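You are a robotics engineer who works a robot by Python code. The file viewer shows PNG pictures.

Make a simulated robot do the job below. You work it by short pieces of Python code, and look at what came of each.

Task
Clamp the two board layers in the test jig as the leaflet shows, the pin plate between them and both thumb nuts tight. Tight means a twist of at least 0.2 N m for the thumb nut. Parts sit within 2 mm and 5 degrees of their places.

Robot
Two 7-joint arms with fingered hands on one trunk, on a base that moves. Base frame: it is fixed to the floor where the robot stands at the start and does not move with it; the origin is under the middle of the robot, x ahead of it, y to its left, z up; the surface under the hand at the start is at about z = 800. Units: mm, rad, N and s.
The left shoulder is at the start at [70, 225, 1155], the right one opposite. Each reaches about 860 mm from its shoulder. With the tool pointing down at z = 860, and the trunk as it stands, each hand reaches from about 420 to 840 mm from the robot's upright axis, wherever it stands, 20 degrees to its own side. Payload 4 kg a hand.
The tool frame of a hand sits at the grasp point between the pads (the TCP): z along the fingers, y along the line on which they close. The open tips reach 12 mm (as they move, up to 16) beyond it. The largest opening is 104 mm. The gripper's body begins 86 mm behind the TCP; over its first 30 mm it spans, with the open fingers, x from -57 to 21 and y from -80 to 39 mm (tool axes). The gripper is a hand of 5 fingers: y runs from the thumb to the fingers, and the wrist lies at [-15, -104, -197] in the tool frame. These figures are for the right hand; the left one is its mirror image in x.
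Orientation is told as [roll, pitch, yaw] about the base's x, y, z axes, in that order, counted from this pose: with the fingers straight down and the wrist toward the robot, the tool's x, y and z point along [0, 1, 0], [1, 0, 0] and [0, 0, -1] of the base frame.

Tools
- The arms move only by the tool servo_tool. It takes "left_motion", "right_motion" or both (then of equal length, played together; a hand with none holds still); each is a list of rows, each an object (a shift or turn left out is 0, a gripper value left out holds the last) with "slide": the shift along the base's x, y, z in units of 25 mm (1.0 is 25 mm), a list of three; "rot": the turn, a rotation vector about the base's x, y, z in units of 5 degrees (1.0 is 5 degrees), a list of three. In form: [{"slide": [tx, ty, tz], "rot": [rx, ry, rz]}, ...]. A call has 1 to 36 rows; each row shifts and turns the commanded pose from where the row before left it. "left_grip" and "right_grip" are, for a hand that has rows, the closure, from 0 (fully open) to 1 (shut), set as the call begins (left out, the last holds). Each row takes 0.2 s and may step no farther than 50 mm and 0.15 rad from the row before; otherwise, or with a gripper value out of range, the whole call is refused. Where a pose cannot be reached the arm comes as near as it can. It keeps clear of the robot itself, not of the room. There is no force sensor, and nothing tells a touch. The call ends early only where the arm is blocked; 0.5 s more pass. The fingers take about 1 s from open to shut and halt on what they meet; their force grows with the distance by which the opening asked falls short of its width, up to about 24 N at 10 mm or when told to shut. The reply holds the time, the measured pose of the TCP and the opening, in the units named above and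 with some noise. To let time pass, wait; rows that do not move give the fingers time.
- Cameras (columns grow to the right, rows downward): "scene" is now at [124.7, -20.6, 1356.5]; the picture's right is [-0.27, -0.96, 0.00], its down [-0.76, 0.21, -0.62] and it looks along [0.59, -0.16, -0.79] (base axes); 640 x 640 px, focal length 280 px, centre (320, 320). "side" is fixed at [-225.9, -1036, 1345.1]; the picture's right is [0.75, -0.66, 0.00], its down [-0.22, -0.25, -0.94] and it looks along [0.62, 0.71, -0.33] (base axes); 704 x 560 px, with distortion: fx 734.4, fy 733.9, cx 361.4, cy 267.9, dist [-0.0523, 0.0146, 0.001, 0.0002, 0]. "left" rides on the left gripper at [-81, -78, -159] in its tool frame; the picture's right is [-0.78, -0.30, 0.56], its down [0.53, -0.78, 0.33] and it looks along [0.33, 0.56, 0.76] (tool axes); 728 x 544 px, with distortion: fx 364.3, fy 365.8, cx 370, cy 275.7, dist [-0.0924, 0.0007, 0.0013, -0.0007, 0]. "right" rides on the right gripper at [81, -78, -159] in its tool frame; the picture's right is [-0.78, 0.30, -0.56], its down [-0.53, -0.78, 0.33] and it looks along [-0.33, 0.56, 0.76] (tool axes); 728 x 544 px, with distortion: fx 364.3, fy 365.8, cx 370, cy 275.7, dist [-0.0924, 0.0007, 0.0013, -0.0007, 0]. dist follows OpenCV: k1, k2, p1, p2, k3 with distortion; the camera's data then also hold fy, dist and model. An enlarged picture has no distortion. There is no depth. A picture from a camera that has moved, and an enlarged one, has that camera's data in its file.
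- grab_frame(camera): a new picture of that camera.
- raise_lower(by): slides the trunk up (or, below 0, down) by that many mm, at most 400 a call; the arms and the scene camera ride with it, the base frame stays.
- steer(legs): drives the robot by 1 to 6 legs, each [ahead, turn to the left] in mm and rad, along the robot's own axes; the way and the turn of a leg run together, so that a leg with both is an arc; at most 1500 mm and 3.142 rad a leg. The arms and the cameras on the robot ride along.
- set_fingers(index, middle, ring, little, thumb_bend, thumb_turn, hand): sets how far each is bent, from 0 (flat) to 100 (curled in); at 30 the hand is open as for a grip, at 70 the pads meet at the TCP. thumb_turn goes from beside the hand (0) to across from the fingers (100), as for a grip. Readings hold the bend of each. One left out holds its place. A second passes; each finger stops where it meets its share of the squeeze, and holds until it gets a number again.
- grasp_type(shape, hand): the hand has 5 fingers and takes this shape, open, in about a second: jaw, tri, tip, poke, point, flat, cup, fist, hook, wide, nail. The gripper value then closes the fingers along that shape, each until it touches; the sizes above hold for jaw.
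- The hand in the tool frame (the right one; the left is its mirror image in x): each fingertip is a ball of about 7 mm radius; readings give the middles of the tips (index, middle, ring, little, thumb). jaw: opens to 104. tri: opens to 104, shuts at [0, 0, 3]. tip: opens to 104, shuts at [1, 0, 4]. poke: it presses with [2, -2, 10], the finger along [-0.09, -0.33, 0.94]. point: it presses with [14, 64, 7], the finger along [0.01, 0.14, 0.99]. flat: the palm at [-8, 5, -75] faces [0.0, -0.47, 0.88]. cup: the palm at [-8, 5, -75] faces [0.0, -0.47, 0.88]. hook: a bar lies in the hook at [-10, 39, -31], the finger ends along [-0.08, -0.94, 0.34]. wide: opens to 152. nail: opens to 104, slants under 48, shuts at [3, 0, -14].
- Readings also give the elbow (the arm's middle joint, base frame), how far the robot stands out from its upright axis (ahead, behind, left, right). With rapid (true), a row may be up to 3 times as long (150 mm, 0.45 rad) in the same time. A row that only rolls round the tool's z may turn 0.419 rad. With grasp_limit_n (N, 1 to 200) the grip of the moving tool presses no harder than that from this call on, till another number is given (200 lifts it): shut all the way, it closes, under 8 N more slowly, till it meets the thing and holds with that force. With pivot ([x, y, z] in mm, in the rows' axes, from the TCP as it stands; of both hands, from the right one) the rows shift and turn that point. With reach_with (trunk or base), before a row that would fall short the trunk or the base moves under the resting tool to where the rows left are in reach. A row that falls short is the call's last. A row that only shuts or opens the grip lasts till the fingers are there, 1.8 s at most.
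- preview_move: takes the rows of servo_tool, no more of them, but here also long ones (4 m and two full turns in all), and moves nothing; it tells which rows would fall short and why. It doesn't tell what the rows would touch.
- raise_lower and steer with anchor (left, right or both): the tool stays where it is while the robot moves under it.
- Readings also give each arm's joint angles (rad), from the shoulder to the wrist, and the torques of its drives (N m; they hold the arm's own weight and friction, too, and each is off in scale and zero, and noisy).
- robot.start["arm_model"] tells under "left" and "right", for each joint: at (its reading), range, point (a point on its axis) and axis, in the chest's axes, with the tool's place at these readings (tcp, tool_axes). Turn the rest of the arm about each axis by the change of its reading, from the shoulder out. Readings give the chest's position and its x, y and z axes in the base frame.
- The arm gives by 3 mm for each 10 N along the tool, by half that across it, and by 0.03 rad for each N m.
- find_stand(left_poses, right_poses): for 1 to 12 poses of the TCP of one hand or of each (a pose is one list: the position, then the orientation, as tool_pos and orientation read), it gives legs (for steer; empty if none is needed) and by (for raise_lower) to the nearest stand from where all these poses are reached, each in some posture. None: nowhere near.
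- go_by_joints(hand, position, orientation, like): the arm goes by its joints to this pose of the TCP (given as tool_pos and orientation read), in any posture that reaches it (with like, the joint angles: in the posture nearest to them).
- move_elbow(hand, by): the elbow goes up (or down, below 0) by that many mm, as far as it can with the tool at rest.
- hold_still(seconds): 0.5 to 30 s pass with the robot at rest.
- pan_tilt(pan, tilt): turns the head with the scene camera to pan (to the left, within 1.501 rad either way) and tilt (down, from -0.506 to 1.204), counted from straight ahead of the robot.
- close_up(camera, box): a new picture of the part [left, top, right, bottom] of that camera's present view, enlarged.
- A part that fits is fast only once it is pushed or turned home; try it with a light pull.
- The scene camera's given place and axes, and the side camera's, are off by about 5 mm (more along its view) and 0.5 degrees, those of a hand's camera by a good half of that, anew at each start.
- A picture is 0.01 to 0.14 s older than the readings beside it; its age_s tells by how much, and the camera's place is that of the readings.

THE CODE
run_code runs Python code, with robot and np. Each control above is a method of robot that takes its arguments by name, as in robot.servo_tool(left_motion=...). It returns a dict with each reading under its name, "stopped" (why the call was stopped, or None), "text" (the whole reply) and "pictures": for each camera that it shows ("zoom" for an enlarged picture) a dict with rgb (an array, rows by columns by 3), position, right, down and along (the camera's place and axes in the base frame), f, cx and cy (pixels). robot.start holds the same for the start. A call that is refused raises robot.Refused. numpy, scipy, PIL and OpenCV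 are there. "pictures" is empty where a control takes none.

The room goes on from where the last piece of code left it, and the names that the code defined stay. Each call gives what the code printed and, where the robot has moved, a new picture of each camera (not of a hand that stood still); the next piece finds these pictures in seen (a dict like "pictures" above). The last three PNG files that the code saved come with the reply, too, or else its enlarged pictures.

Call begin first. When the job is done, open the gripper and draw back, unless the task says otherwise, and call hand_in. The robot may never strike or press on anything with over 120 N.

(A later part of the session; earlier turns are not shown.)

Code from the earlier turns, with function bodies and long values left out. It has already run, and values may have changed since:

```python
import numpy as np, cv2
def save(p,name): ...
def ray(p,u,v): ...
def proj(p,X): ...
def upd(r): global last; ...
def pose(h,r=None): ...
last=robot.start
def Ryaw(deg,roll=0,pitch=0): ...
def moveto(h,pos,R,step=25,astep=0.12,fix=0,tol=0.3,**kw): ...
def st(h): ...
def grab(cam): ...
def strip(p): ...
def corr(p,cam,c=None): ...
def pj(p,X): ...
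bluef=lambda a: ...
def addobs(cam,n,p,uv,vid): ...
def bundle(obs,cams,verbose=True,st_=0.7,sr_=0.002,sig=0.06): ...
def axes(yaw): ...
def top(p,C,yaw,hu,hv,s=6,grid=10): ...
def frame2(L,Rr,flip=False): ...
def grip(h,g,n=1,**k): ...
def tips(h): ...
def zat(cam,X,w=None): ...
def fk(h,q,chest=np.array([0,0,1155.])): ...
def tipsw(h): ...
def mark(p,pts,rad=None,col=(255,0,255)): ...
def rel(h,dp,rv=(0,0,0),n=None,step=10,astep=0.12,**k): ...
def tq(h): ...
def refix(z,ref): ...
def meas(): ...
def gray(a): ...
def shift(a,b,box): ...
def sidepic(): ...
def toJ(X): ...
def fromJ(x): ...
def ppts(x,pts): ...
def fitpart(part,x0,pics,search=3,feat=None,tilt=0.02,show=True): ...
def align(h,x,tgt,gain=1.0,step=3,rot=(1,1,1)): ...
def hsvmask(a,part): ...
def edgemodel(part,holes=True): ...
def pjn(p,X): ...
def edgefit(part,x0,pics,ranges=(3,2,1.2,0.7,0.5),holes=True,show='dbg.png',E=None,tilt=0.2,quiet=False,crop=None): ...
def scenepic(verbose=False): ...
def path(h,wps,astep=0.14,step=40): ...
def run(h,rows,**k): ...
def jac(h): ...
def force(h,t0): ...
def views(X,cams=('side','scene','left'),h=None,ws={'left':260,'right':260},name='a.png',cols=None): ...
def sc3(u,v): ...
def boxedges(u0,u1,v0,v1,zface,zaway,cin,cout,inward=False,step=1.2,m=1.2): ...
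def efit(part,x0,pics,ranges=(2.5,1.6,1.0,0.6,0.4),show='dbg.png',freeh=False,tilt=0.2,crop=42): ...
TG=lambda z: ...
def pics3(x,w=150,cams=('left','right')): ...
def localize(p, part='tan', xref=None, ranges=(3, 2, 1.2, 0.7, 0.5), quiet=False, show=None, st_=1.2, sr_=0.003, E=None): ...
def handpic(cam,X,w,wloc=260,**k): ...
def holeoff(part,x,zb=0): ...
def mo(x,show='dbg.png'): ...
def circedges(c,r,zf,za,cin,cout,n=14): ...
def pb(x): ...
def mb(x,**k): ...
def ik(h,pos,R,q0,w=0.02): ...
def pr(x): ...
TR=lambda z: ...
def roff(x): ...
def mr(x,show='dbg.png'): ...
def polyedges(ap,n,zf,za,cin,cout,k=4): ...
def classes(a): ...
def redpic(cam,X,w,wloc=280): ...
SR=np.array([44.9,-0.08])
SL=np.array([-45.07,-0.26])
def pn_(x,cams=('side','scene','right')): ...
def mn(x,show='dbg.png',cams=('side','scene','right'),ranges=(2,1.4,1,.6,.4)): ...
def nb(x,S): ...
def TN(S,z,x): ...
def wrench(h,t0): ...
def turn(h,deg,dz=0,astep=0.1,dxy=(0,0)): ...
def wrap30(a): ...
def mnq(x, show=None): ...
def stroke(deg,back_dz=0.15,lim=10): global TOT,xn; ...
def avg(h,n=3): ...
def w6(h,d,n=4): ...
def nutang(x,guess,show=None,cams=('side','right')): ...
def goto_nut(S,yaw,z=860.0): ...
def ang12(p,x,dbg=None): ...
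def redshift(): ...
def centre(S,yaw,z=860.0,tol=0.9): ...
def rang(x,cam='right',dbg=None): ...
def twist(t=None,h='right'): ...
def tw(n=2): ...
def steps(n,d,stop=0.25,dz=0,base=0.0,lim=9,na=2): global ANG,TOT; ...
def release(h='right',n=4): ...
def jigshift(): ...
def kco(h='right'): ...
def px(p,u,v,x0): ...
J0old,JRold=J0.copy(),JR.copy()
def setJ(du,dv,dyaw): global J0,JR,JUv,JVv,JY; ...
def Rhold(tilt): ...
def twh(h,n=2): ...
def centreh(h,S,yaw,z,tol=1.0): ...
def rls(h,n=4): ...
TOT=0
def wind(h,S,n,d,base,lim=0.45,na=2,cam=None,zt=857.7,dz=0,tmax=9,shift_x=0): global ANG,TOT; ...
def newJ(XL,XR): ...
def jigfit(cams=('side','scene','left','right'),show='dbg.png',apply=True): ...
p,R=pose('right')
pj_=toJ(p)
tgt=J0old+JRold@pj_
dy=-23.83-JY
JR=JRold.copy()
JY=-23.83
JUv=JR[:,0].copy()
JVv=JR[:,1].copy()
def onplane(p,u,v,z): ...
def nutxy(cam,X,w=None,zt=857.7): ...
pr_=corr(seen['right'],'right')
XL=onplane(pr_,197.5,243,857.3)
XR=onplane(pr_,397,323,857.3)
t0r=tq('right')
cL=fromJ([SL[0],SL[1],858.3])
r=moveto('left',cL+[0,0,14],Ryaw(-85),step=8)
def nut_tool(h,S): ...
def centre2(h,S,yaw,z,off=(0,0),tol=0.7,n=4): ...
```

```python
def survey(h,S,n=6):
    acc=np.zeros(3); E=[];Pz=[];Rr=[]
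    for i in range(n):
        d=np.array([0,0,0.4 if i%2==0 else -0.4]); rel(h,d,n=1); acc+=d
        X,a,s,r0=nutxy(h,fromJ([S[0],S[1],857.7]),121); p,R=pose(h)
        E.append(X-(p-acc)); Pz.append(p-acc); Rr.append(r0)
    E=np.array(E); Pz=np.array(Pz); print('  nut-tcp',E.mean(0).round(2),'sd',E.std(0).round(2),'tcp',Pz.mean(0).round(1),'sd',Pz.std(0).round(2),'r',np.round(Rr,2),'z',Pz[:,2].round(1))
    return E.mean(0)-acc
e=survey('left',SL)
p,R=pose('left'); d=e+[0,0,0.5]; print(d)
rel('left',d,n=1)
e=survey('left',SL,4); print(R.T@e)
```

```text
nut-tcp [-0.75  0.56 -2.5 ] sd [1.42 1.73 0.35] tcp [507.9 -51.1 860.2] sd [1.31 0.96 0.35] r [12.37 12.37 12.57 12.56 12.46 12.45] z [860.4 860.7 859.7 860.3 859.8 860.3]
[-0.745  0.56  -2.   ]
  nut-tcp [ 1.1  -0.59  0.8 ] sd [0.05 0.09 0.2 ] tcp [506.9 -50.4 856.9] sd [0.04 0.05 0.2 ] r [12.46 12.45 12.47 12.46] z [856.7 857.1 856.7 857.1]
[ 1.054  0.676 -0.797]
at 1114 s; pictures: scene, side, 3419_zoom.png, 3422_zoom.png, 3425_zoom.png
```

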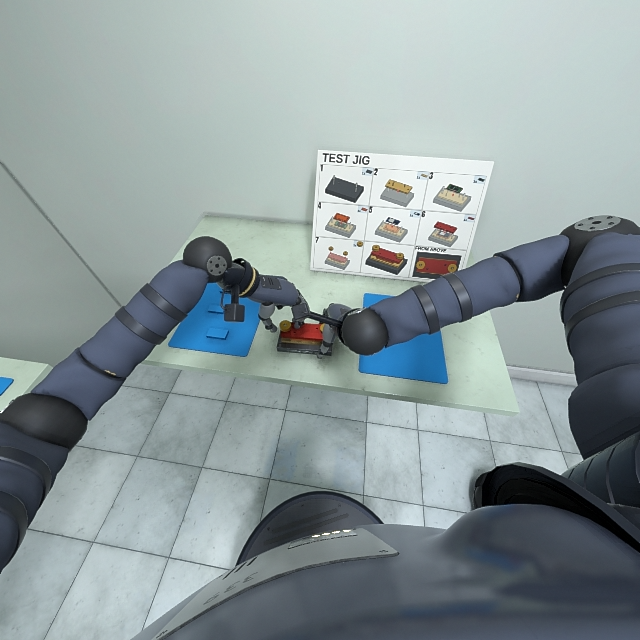

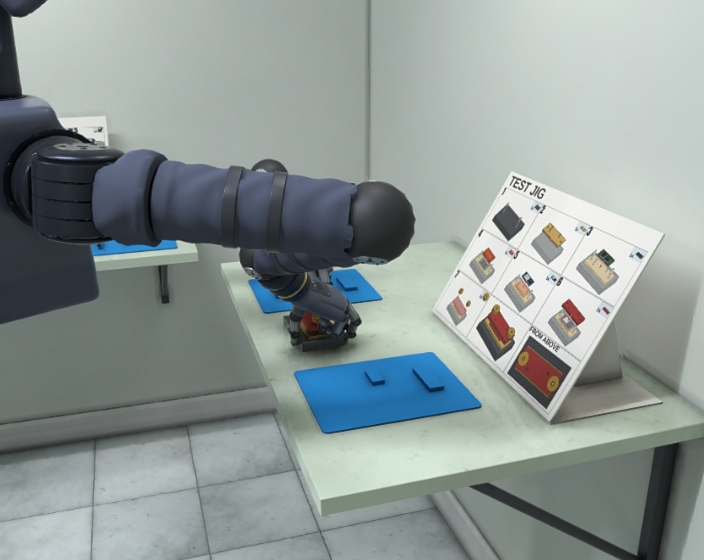

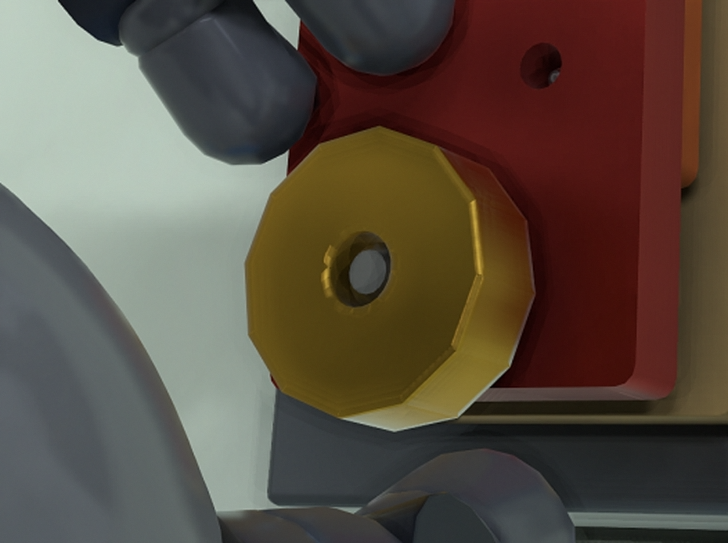

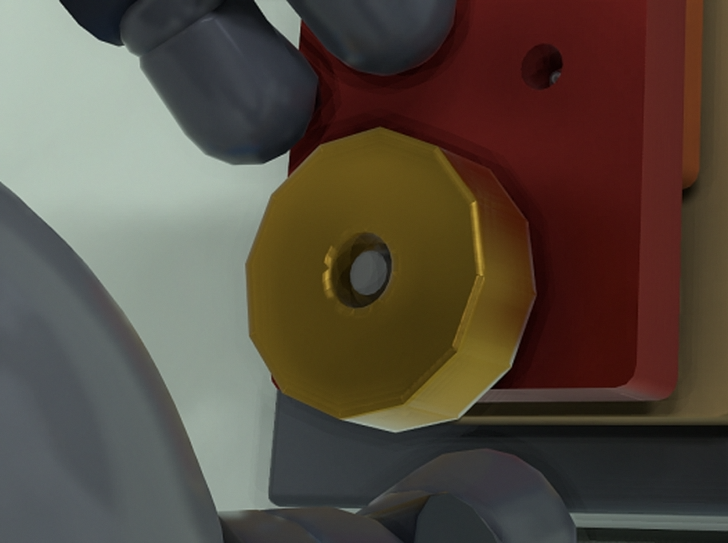

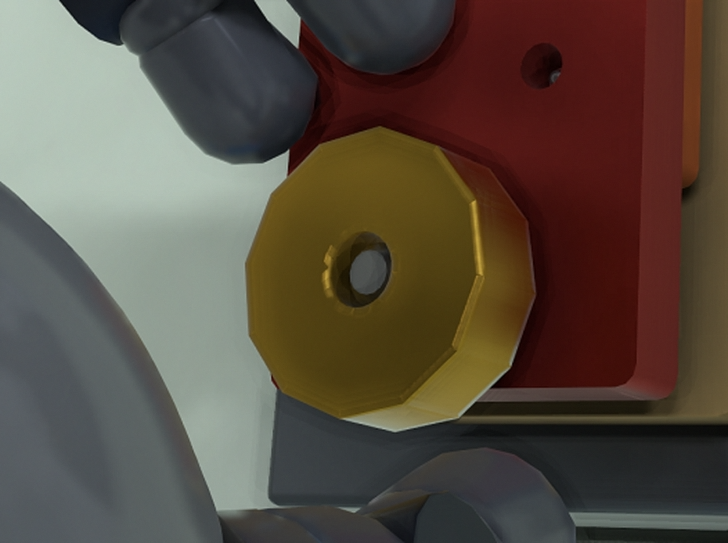

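```python
def wind(h,S,n,d,base,lim=0.45,na=2,zt=857.7,dz=0,tmax=8,shift_x=0,jmax=2.5):
    global TOT,ANG
    oh='right' if h=='left' else 'left'
    x0=np.array([S[0],S[1],zt]); ANG,o,sc=rang(x0,h); T0=avg(h,na)[0].mean(0)
    g0=grab(oh); uv=proj(corr(g0,oh),fromJ([0,-32,820])); uv=(int(uv[0]),int(uv[1]))
    uh=proj(corr(g0,oh),fromJ([S[0]*0.55,-24,830])); bx=(int(uh[0])-35,int(uh[1])-30,int(uh[0])+35,int(uh[1])+30)
    print(f'  start {ANG:.1f} sc {sc:.2f} twist {twist(T0,h)-base:.3f} tq56 {T0[4:6].round(2)} w {last[h+"_width"]} tips',np.array(last[h+'_fingertips'])[[0,1,4]].round(1).tolist())
    for i in range(n):
        a0=ANG; p,R=pose(h)
        r=turn(h,-d,dz,dxy=R[:2,0]*shift_x); t1=twist(None,h)-base; T=avg(h,na)[0].mean(0); t=twist(T,h)-base
        ANG,o,sc=rang(x0,h)
        da=-((ANG-a0+d/2+15)%30-15-d/2); TOT+=da
        js,jc=shift(g0['rgb'],grab(oh)['rgb'],bx); js=js/1.9
        tp=np.array(last[h+'_fingertips'])[[0,1,4]]
        print(f'  yaw {np.degrees(last[h+"_orientation"][2]):6.1f} z {last[h+"_tool_pos"][2]} nut {ANG:5.1f} ({da:4.1f}) sc {sc:.2f} twist {t1:.3f} {t:.3f} tq56 {T[4:6].round(2)} w {last[h+"_width"]} tips {tp.round(1).tolist()} jig {js.round(1)} {jc:.2f}')
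        if r['stopped'] or t>lim or last[h+'_width']<11 or abs(tp[2][0])>tmax or tp[:2,1].min()<8 or np.linalg.norm(js)>jmax or jc==0: break
TOT=0
grip('left',0.80,grasp_limit_n=200); upd(robot.hold_still(seconds=0.5)); tips('left')
grip('left',0.90); upd(robot.hold_still(seconds=0.5)); tips('left')
wind('left',SL,9,6,-0.03)
q=zat('right',fromJ([SL[0],SL[1],852]),200); p=zat('left',fromJ([SL[0],SL[1],852]),200); save(np.hstack([q['rgb'][:540],p['rgb'][:540]]),'b.png')
rls('left'); st('left'); st('right'); x0=np.array([SL[0],SL[1],857.7]); print(TOT,rang(x0,'right'),rang(x0,'left'))
```

```text
w 21.5 tips [[-9.2, 15.8, 4.4], [9.0, 16.2, 3.4], [25.7, -5.4, -62.2], [35.8, -6.6, -67.4], [-0.8, -18.9, 2.4]] bend [62.0, 63.0, 100.0, 100.0, 60.0, 100.0]
   w 17.0 tips [[-8.8, 14.6, 3.9], [9.4, 15.7, 3.5], [25.2, -4.8, -65.6], [36.9, -6.2, -70.6], [-0.8, -17.5, 3.4]] bend [64.0, 64.0, 100.0, 100.0, 62.0, 100.0]
  start 9.2 sc 0.52 twist 0.021 tq56 [0.06 0.7 ] w 18.1 tips [[-9.5, 15.2, 4.6], [9.4, 15.7, 3.5], [-0.8, -17.5, 3.4]]
  yaw  -90.8 z 858.0 nut   9.5 (-0.4) sc 0.50 twist 0.060 0.130 tq56 [0.67 0.97] w 17.7 tips [[-8.1, 15.2, 3.6], [8.9, 14.3, 4.0], [-1.3, -17.0, 2.0]] jig [-0.1  0.1] 0.99
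  yaw  -96.8 z 857.2 nut   9.4 ( 0.2) sc 0.55 twist 0.183 0.136 tq56 [ 1.05 -0.02] w 17.5 tips [[-8.7, 16.2, 3.9], [8.7, 14.2, 4.0], [2.4, -15.5, 2.0]] jig [1.6 0.5] 0.98
  yaw -102.8 z 856.4 nut   9.4 ( 0.0) sc 0.54 twist 0.099 0.094 tq56 [ 1.5  -0.59] w 17.3 tips [[-8.7, 16.2, 3.9], [8.9, 12.6, 3.2], [0.1, -16.3, 1.4]] jig [4.2 1.6] 0.97
  twist held 0.042 open -0.040 diff 0.083
left [507.3 -49.9 857.4] [   0.115   -0.115 -102.846] w 36.1 q [ 0.991  0.211 -0.979  1.396  1.4   -1.417 -0.85 ] t 1129.5
right [ 480.5 -131.   816.1] [ 18.22   -0.057 -23.549] w 67.8 q [ 1.463  0.778 -2.014  2.192  0.435 -1.264  2.278] t 1129.5
-0.17055707211192583 (np.float64(9.263744185410548), array([ 0.031,  0.777, 12.598]), np.float64(0.7382945584909197)) (np.float64(9.649598706568607), array([ 0.264,  0.761, 12.568]), np.float64(0.7295642269086589))
at 1129 s; pictures: scene, left, side, b.png
```

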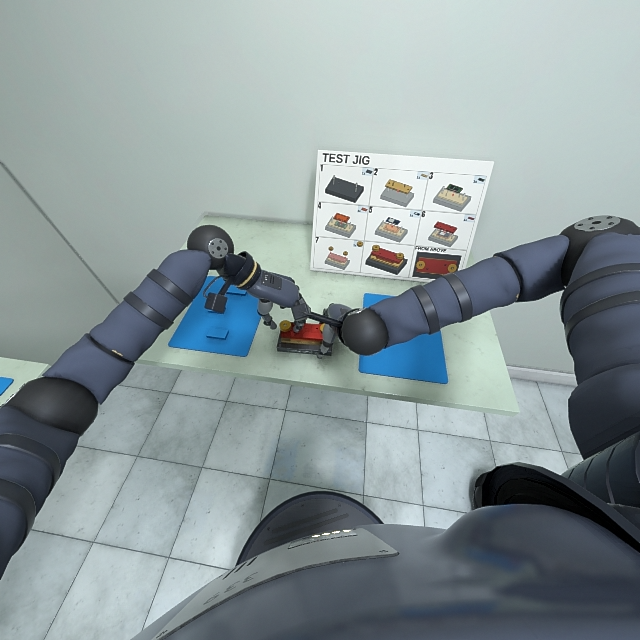

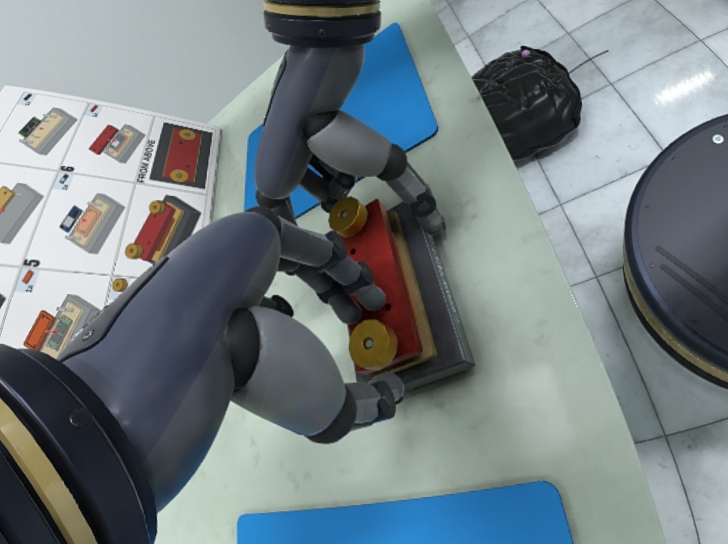

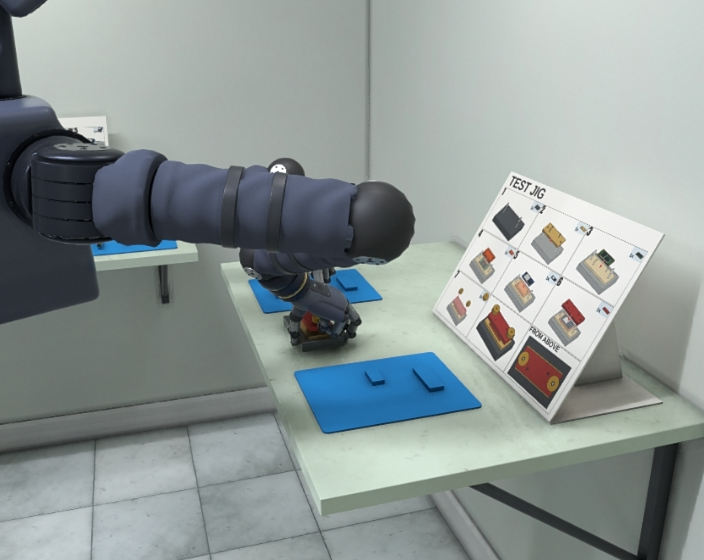

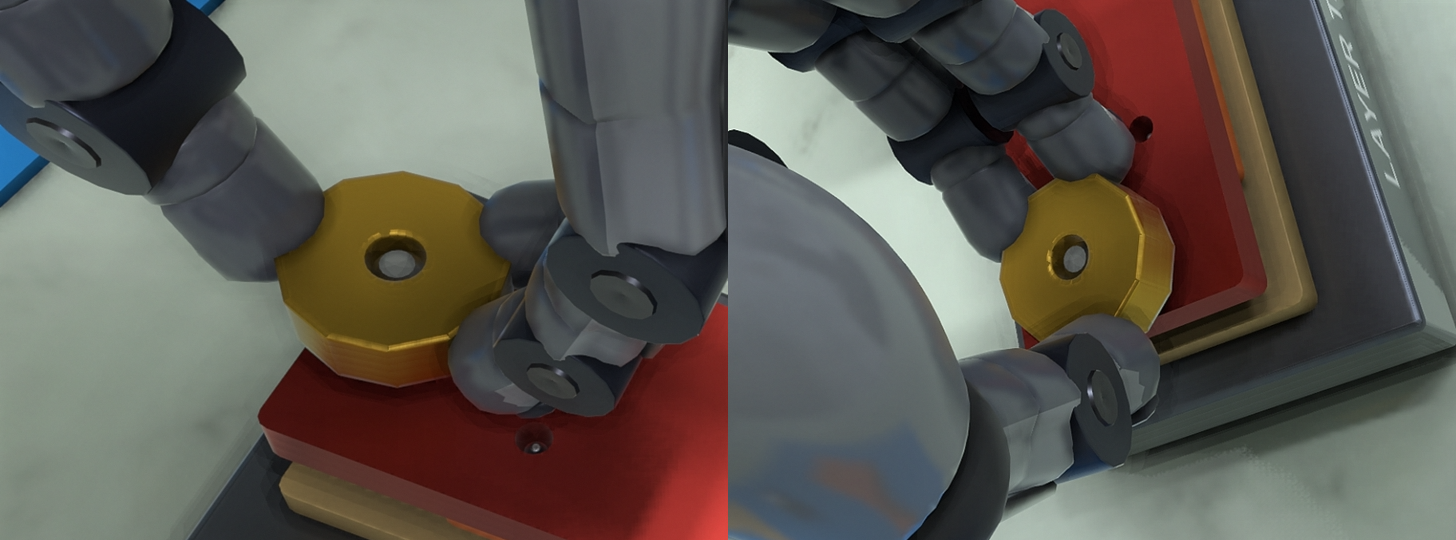

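```python
p,R=pose('left'); J=jac('left'); Jt=R.T@J[:3]; print('tool-frame force -> tq'); print(Jt); print(avg('left',3)[0].mean(0))
print(np.linalg.solve(Jt[:2,4:6].T,[1.5-0.42,-0.59-0.5]))
print(nutxy('right',fromJ([SL[0],SL[1],857.7]),121))
print(robot.start['text'][:3000])
```

```text
tool-frame force -> tq
[[ 0.287  0.108  0.206 -0.14  -0.149  0.165 -0.035]
 [-0.064 -0.565 -0.04   0.201  0.142  0.137  0.012]
 [-0.437  0.15  -0.317 -0.203 -0.087 -0.06  -0.009]]
[17.173 -2.593  5.943  3.333  0.457  0.473  0.063]
[-6.891  0.364]
(array([506.971, -52.779, 857.7  ]), np.float64(-14.23799420903985), np.float64(0.5829096730284623), np.float64(12.483153716299025))
clock: 0.0
left_tool_pos: [591.7, 153.2, 1109.3]
left_orientation: [-0.002, 0.0, 0.001]
left_width: 103.6
left_shape: jaw
left_bend: [30.0, 30.0, 30.0, 30.0, 30.0, 97.0]
left_fingertips: [[-6.2, 57.9, 2.8], [11.6, 58.3, 4.1], [27.5, 59.9, 0.5], [42.9, 57.0, -18.8], [-0.7, -59.3, 2.0]]
left_joint angles: [1.285, 0.424, -0.649, 1.724, 0.742, -1.967, 0.719]
left_joint torques: [17.35, -0.37, 5.25, 1.34, -0.6, 0.58, 0.08]
left_elbow: [365.2, 351.2, 1086.1]
right_tool_pos: [458.2, -316.3, 1131.7]
right_orientation: [0.002, 0.001, 0.001]
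right_width: 103.4
right_shape: jaw
right_bend: [30.0, 30.0, 30.0, 30.0, 30.0, 97.0]
right_fingertips: [[6.0, 58.7, 3.4], [-11.0, 59.5, 3.7], [-28.1, 58.5, 0.9], [-43.3, 57.1, -19.0], [0.2, -58.6, 2.2]]
right_joint angles: [-0.028, 2.131, 0.34, 2.115, 1.766, -1.012, 0.77]
right_joint torques: [6.63, 11.72, 7.84, -5.85, -0.46, 0.53, 0.15]
right_elbow: [91.1, -500.8, 1336.8]
trunk travel left (down, up): [-650.0, 290.0]
robot x, y, heading: [-0.8, 0.4, 0.0]
stands out: [667.0, 270.0, 427.0, 582.0]
chest position: [-0.2, 0.9, 1154.9]
chest axes: [[1.0, 0.0, -0.0002], [0.0, 1.0, 0.0001], [0.0002, -0.0001, 1.0]]
head pan, tilt: [-0.269, 0.908]
at 1131 s; pictures: scene, side, 3482_zoom.png
```

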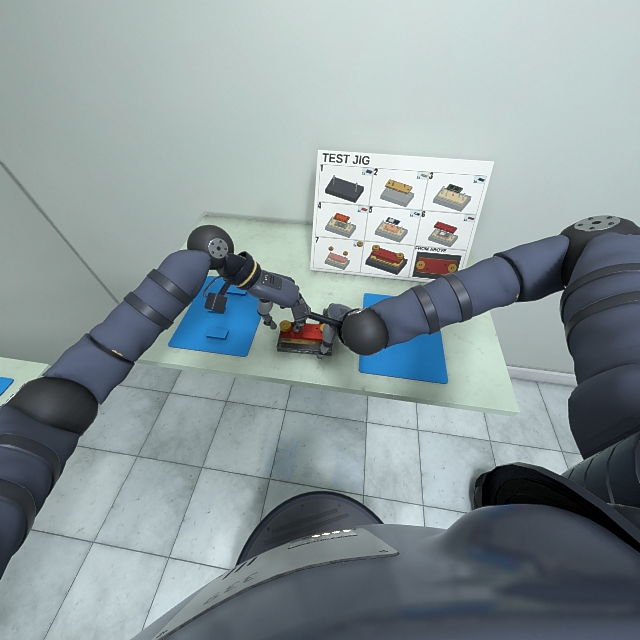

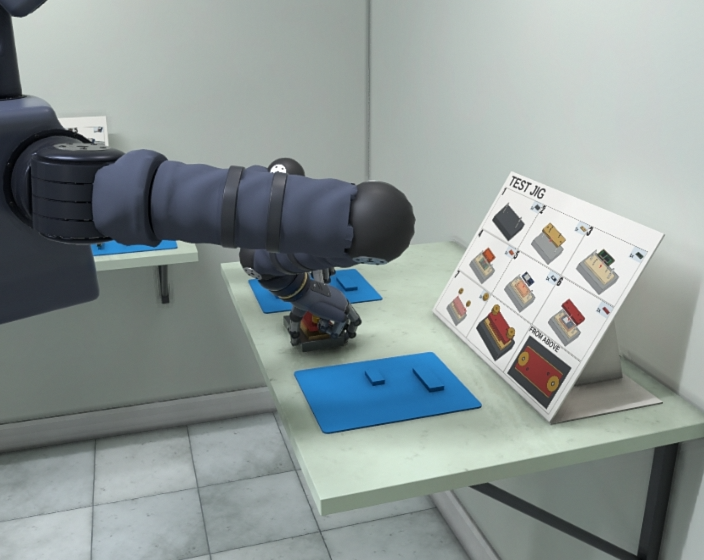

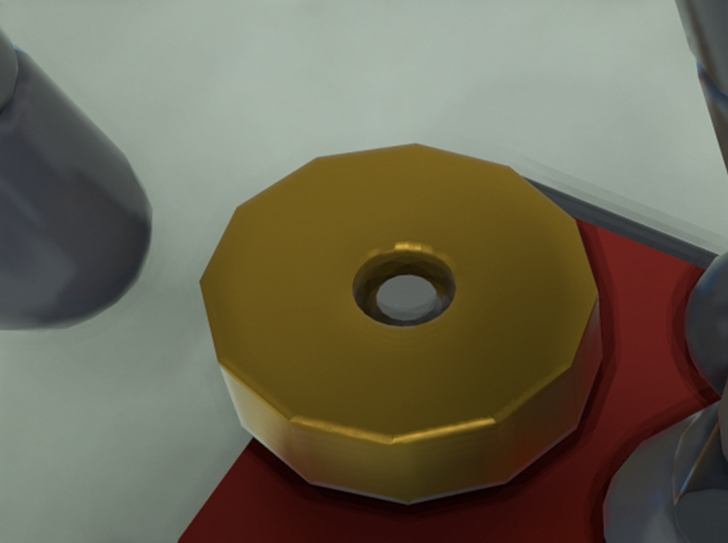

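```python
def wind2(h,S,n,d,base,lim=0.45,zt=857.7,dz=0,shift_x=0,show=True):
    p,R=pose(h); T0=avg(h,2)[0].mean(0); out=[]
    print(f'  start twist {twist(T0,h)-base:.3f} w {last[h+"_width"]} tips',np.array(last[h+'_fingertips'])[[0,1,4]].round(1).tolist())
    for i in range(n):
        p,R=pose(h)
        r=turn(h,-d,dz,astep=0.2 if False else 0.145,dxy=R[:2,0]*shift_x); T=tq(h); t=twist(T,h)-base
        tp=np.array(last[h+'_fingertips'])[[0,1,4]]; out.append(t)
        print(f'  yaw {np.degrees(last[h+"_orientation"][2]):6.1f} z {last[h+"_tool_pos"][2]} twist {t:.3f} tq56 {T[4:6].round(2)} w {last[h+"_width"]} tips {tp.round(1).tolist()}')
        if r['stopped'] or t>lim or last[h+'_width']<11 or tp[2][0]>4.5 or tp[:2,1].min()<9.5 or tp[2][1]>-13: break
    return out
grip('right',0.46); 
turn('left',20,0.7,astep=0.14)
e=survey('left',SL,4); p,R=pose('left'); print(R.T@e)
d=e-R[:,0]*2.0+[0,0,0.3]; print(d); rel('left',d,n=1)
X,t=nut_tool('left',SL); st('left')
grip('left',1.0,grasp_limit_n=200)
wind2('left',SL,7,8,-0.03)
X,t=nut_tool('left',SL)
q=zat('right',fromJ([SL[0],SL[1],852]),200); p=zat('left',fromJ([SL[0],SL[1],852]),200); save(np.hstack([q['rgb'][:540],p['rgb'][:540]]),'b.png')
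rls('left',2); st('left'); st('right'); print(rang(x0,'right'),rang(x0,'left'))
```

```text
nut-tcp [ 0.1  -0.12  0.4 ] sd [0.27 0.24 0.34] tcp [507.  -50.2 857.3] sd [0.27 0.27 0.34] r [12.52 12.52 12.52 12.5 ] z [856.9 857.4 857.1 857.8]
[ 0.086  0.13  -0.4  ]
[-1.884 -0.36   0.698]
   nut [508.6 -50.3] in tool [ 3.2 -0.4  0.8] sc 0.69 r 12.51
left [505.5 -51.1 858.5] [  0.057  -0.172 -83.022] w 36.1 q [ 0.93   0.272 -0.976  1.58   1.192 -1.307 -0.435] t 1134.6
  start twist 0.024 w 15.2 tips [[-10.0, 11.9, 4.0], [7.7, 15.0, 4.1], [-0.7, -15.7, 1.9]]
  yaw  -91.0 z 857.0 twist 0.020 tq56 [0.28 0.47] w 15.2 tips [[-9.9, 10.5, 2.5], [7.7, 15.0, 4.1], [-2.6, -15.9, 2.7]]
  yaw  -98.7 z 856.8 twist 0.192 tq56 [0.63 0.01] w 15.1 tips [[-9.9, 10.5, 2.5], [7.7, 15.0, 4.1], [-5.1, -16.2, 1.5]]
  yaw -107.0 z 857.7 twist 0.023 tq56 [-0.3   1.44] w 13.9 tips [[-7.0, 5.8, 1.8], [8.7, 15.0, 3.6], [-3.4, -13.1, 1.1]]
   nut [511.2 -50.6] in tool [ 8.5 -1.7 -0. ] sc 0.44 r 12.40
  twist held -0.009 open -0.039 diff 0.031
left [505.3 -49.2 859.2] [   0.      -0.115 -107.143] w 36.6 q [ 1.005  0.197 -0.983  1.367  1.431 -1.452 -0.922] t 1142.7
right [ 480.8 -130.9  815.8] [ 18.277   0.057 -24.465] w 66.7 q [ 1.459  0.773 -2.009  2.19   0.438 -1.279  2.293] t 1142.7
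(np.float64(-2.530291122381826), array([ 3.138,  0.964, 12.398]), np.float64(0.28059783789619014)) (np.float64(-12.548028323396917), array([ 1.004,  2.198, 12.415]), np.float64(0.5336067820861168))
at 1143 s; pictures: scene, left, side, b.png
```

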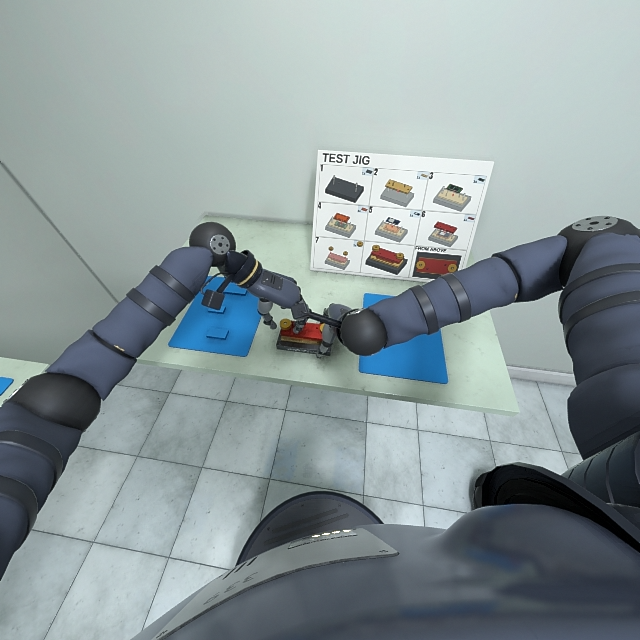

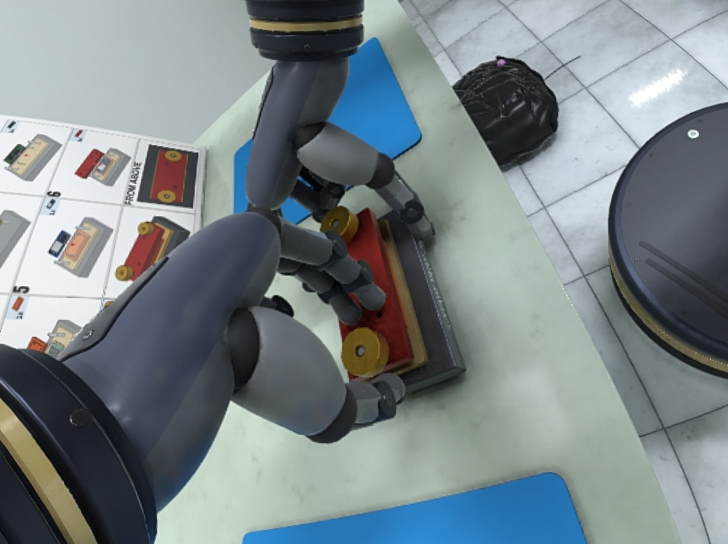

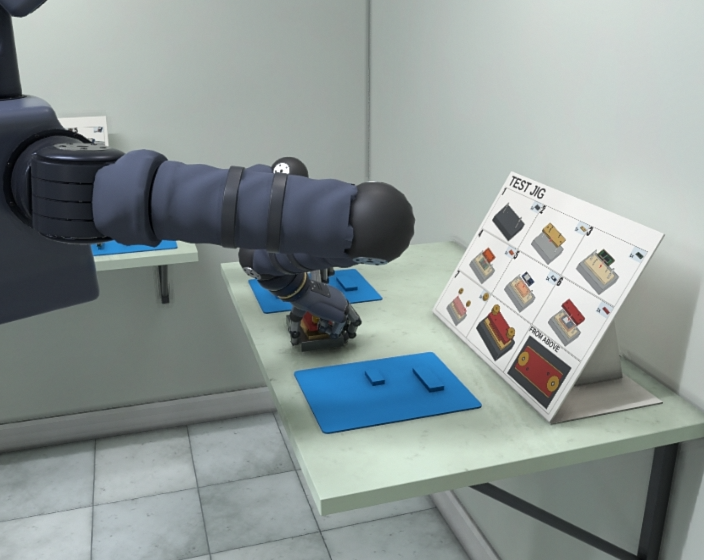

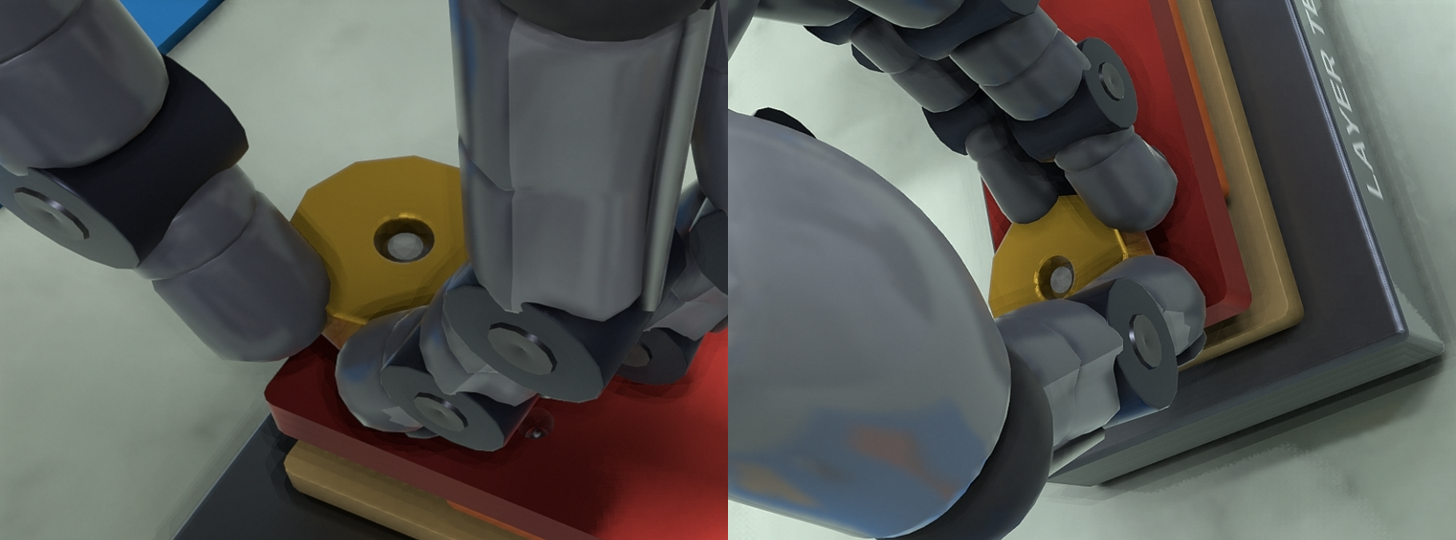

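```python
grip('left',0.6); rel('left',[0,0,45],step=8)
moveto('left',fromJ([-125,0,930]),Ryaw(-100),step=15)
grip('right',0.08); upd(robot.hold_still(seconds=0.5)); print([toJ(t).round(1) for t in tipsw('right')])
pr_=corr(grab('right'),'right'); save(pr_['rgb'],'a.png')
```

```text
[array([ 34.6,  60.1, 813.2]), array([ 51.6,  60.5, 807.3]), array([ 80.6,  -6.1, 858.7]), array([ 93.9,  -7.2, 861.9]), array([ 35.3, -52.3, 810.4])]
at 1149 s; pictures: scene, right, left, side, a.png
```

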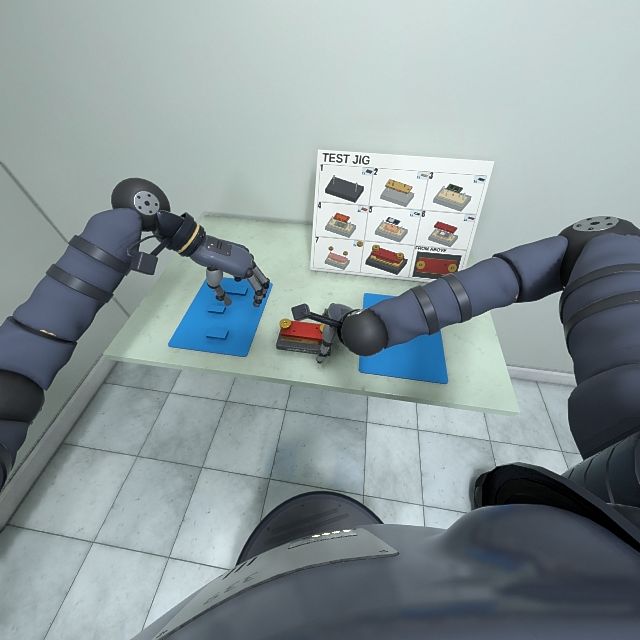

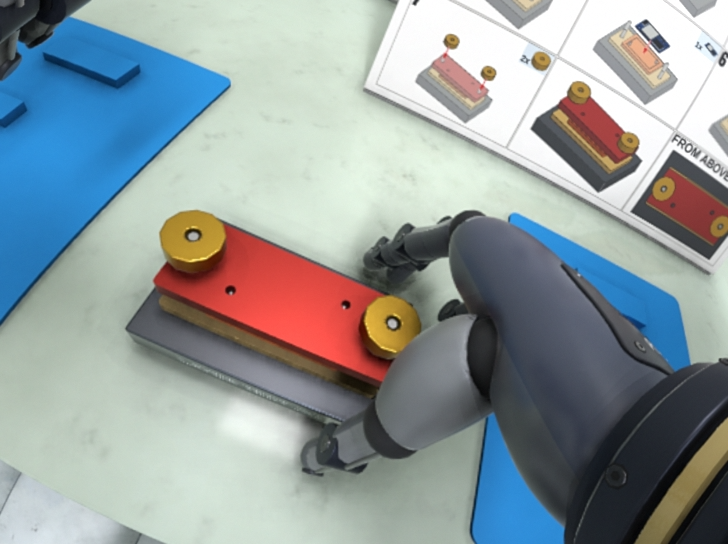

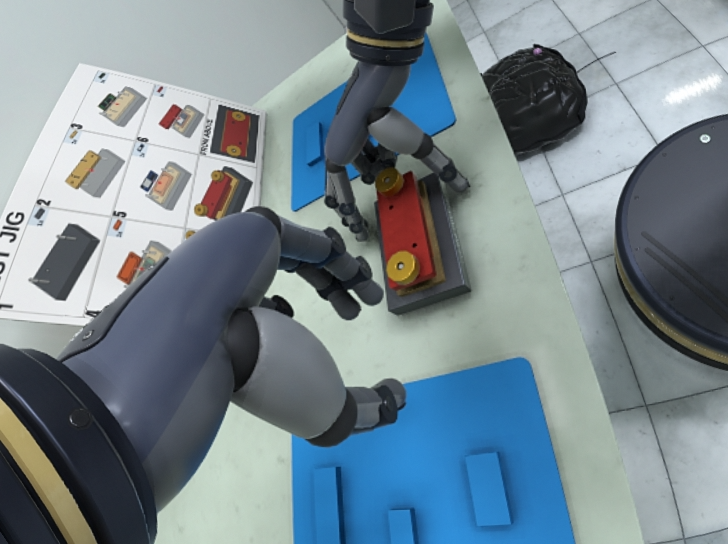

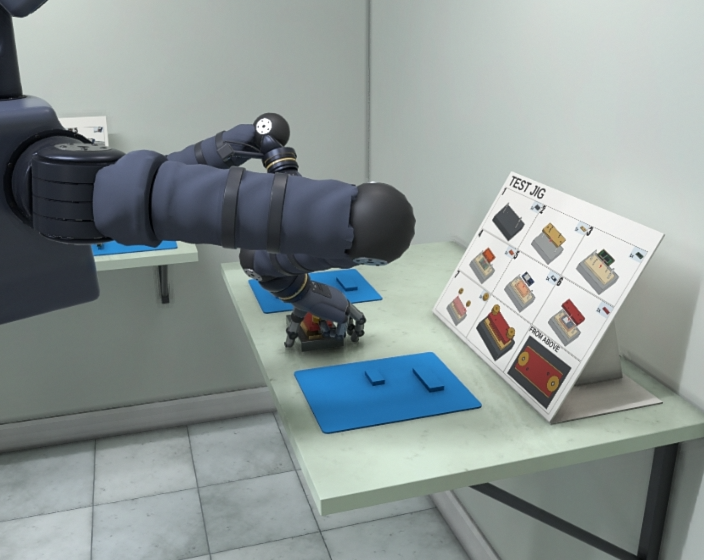

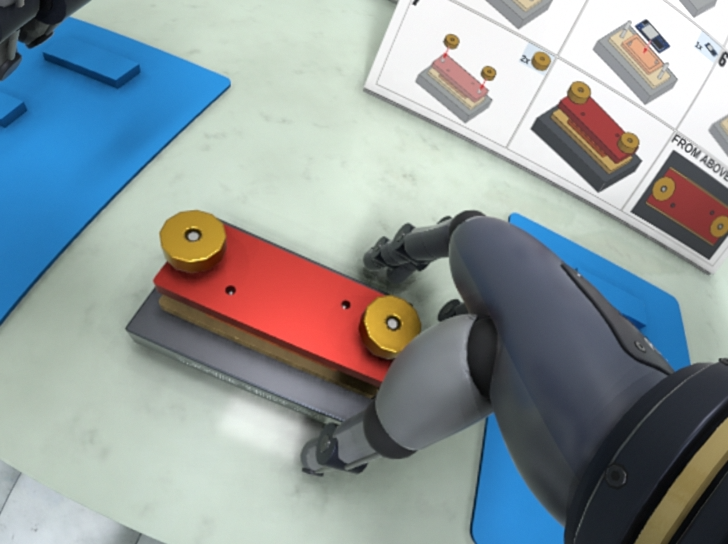

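```python
XL=onplane(pr_,193,235,857.3); XR=onplane(pr_,393,323,857.3); newJ(XL,XR)
rel('right',[0,0,12],step=6); rel('right',[0,0,45]+JUv*14,step=10)
moveto('right',fromJ([125,0,930]),Ryaw(60),step=15); grip('right',0.66); st('right')
upd(robot.move_elbow(hand='right',by=60))
def jigpose(cams=('scene','left','right')):
    A=[];B=[]
    for cam in cams:
        a=nutxy(cam,fromJ([SL[0],SL[1]+.8,857.7]),121); b=nutxy(cam,fromJ([SR[0],SR[1]+.8,857.7]),121)
        print('  ',cam,a[0][:2].round(1),round(a[2],2),b[0][:2].round(1),round(b[2],2))
        if a[2]>0.55 and b[2]>0.55: A.append(a[0]);B.append(b[0])
    newJ(np.mean(A,0)-0.8*JVv,np.mean(B,0)-0.8*JVv)
jigpose()
for S in (SL,SR):
    x0=np.array([S[0],S[1],857.7]); print([(round(a,1),round(s,2)) for a,o,s in (rang(x0,'right'),rang(x0,'left'),rang(x0,'scene'))])
x=jigfit(cams=('side','scene'),apply=False)
```

```text
J [495.246 -94.023   0.   ] -24.012643592909235 moved 3.6143425625533214 -0.18264359290923693
right [ 444.1 -206.2  930.2] [-0.172 -0.057 59.989] w 33.9 q [ 1.95   1.206 -2.114  2.135  1.724 -0.705 -0.236] t 1156.3
   scene [512.7 -53. ] 0.8 [ 476.3 -135.4] 0.8
   left [512.  -51.1] 0.71 [ 475.9 -132.7] 0.72
   right [514. -52.] 0.75 [ 477.8 -134.2] 0.71
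J [494.182 -92.878   0.   ] -23.89154405151485 moved 5.156596383557183 -0.06154405151485065
[(np.float64(9.8), np.float64(0.79)), (np.float64(12.2), np.float64(0.75)), (np.float64(11.7), np.float64(0.81))]
[(np.float64(4.7), np.float64(0.74)), (np.float64(7.7), np.float64(0.76)), (np.float64(7.6), np.float64(0.79))]
red [  1.85    0.058 843.854] [-0.186 -0.02   0.035]
at 1158 s; pictures: scene, right, side, dbg.png
```

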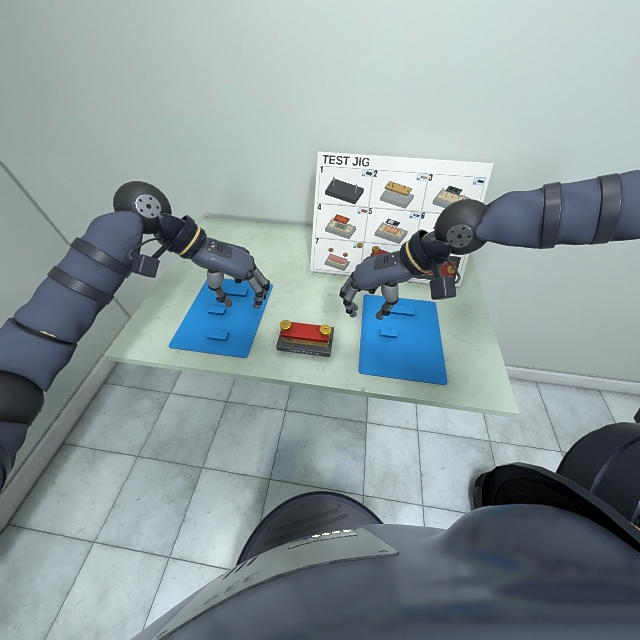

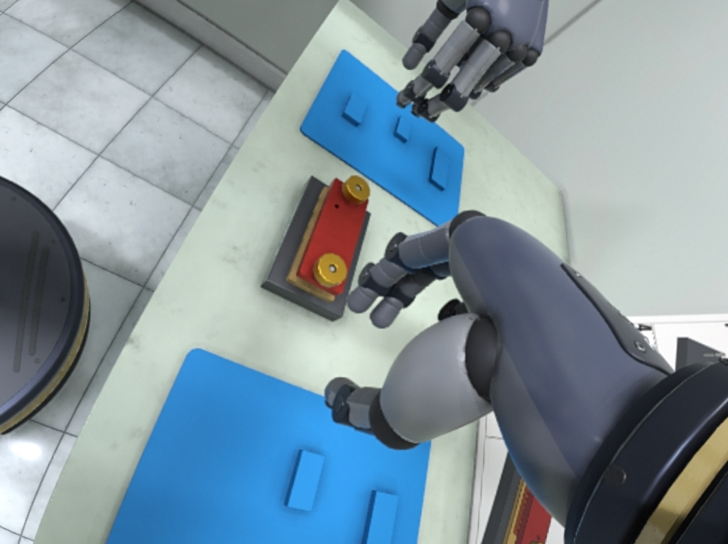

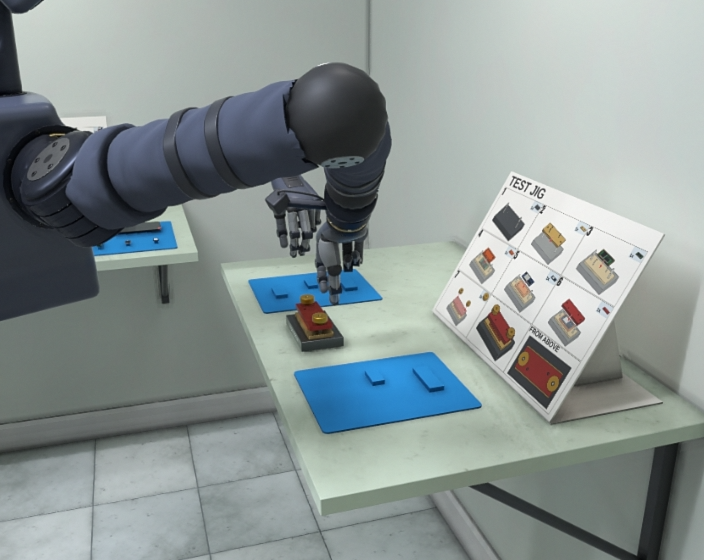

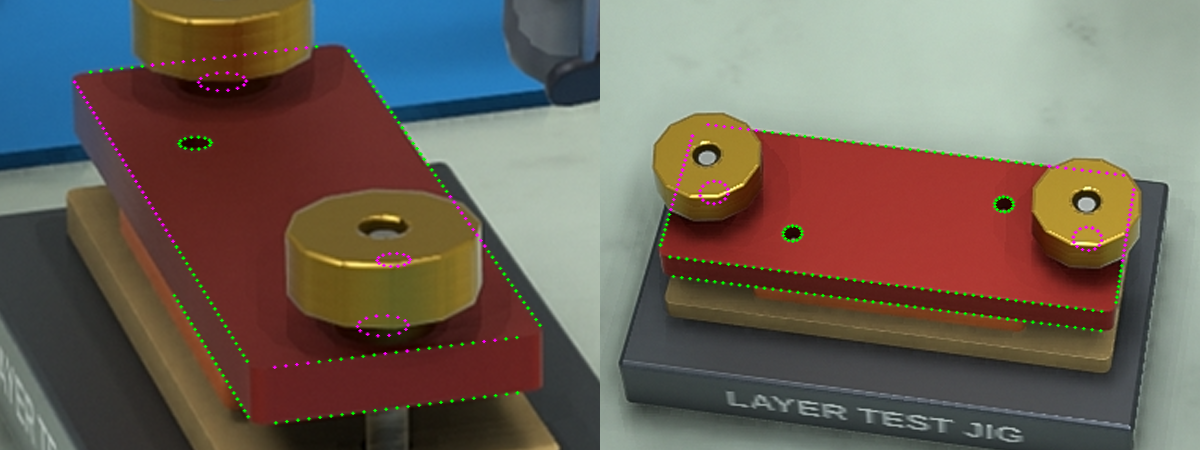

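```python
setJ(0.9,0,0)
RH=Rhold(-20); PH=fromJ([-45,0,817.3]); grip('left',0.1)
r=moveto('left',PH+[0,0,85]-JUv*35,RH,step=15); print(r['stopped'])
r=moveto('left',PH+[0,0,30]-JUv*10,RH,step=12); st('left'); t0=tq('left')
r=moveto('left',PH+[0,0,4]-JUv,RH,step=6); st('left'); print(force('left',t0))
r=moveto('left',PH,RH,step=3); st('left'); print(force('left',t0)); t0=tq('left')
print([toJ(t).round(1) for t in tipsw('left')])
grip('left',0.45,grasp_limit_n=6); upd(robot.hold_still(seconds=0.5))
grip('left',0.48,grasp_limit_n=25); upd(robot.hold_still(seconds=0.5)); st('left'); print(force('left',t0)); print([toJ(t).round(1) for t in tipsw('left')])
cR=fromJ([SR[0],SR[1],858.0])
qr=np.array(last['right_joint angles'])
for yaw in range(60,181,15):
    qr,e=ik('right',cR,Ryaw(yaw),qr); p,R,pts,axs=fk('right',qr,np.array(last['chest position'])); print(yaw,qr,round(e,4),pts[3].round(0))
ps=views(fromJ([-45,0,830]),cams=('side','scene','left'),h='left',ws={'side':130,'scene':120,'left':360})
```

```text
None
left [515.3 -43.5 845.9] [-20.283   0.    -23.95 ] w 94.6 q [ 0.726  0.34  -0.911  1.794  0.684 -1.227  0.733] t 1163.1
left [511.8 -49.6 822. ] [-19.824   0.057 -23.95 ] w 94.6 q [ 0.705  0.33  -0.955  1.758  0.644 -1.173  0.74 ] t 1164.5
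[ 0.151 -0.026 -0.005]
left [512.5 -52.7 815.8] [-19.824   0.115 -23.95 ] w 94.6 q [ 0.7    0.321 -0.96   1.745  0.635 -1.162  0.738] t 1165.2
[ 0.179  0.061 -0.094]
[array([-34.9,  54.7, 815.1]), array([-51.1,  53.5, 809.9]), array([-87.6,  -6.6, 860.5]), array([-100.7,   -8.1,  861.3]), array([-43.4, -53.8, 813.5])]
left [512.2 -52.8 815.8] [-19.824   0.115 -23.95 ] w 67.2 q [ 0.7    0.321 -0.96   1.745  0.637 -1.162  0.738] t 1168.3
[-0.268 -0.751 -1.33 ]
[array([-35.4,  41.1, 814.9]), array([-51.6,  41.4, 808.7]), array([-90.3,  -3.1, 868.6]), array([-103.1,   -5.9,  868.9]), array([-43.7, -41.4, 813. ])]
60 [ 1.985  0.755 -2.456  1.998  1.545 -0.274  0.114] 0.0019 [ 304. -442. 1243.]
75 [ 1.78   0.852 -2.17   1.898  1.933 -0.517 -0.57 ] 0.0014 [ 297. -463. 1193.]
90 [ 1.67   0.838 -2.022  1.787  2.122 -0.726 -0.975] 0.0006 [ 304. -459. 1171.]
105 [ 1.613  0.784 -1.943  1.675  2.222 -0.927 -1.269] 0.0004 [ 317. -445. 1160.]
120 [ 1.584  0.711 -1.902  1.569  2.268 -1.116 -1.509] 0.0003 [ 333. -426. 1153.]
135 [ 1.57   0.629 -1.884  1.474  2.277 -1.29  -1.721] 0.0002 [ 348. -404. 1150.]
150 [ 1.565  0.548 -1.882  1.397  2.258 -1.444 -1.919] 0.0002 [ 362. -381. 1149.]
165 [ 1.568  0.471 -1.89   1.344  2.216 -1.573 -2.111] 0.0002 [ 373. -358. 1149.]
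180 [ 1.575  0.404 -1.905  1.319  2.154 -1.675 -2.298] 0.0001 [ 381. -338. 1151.]
at 1168 s; pictures: scene, left, side, a.png
```

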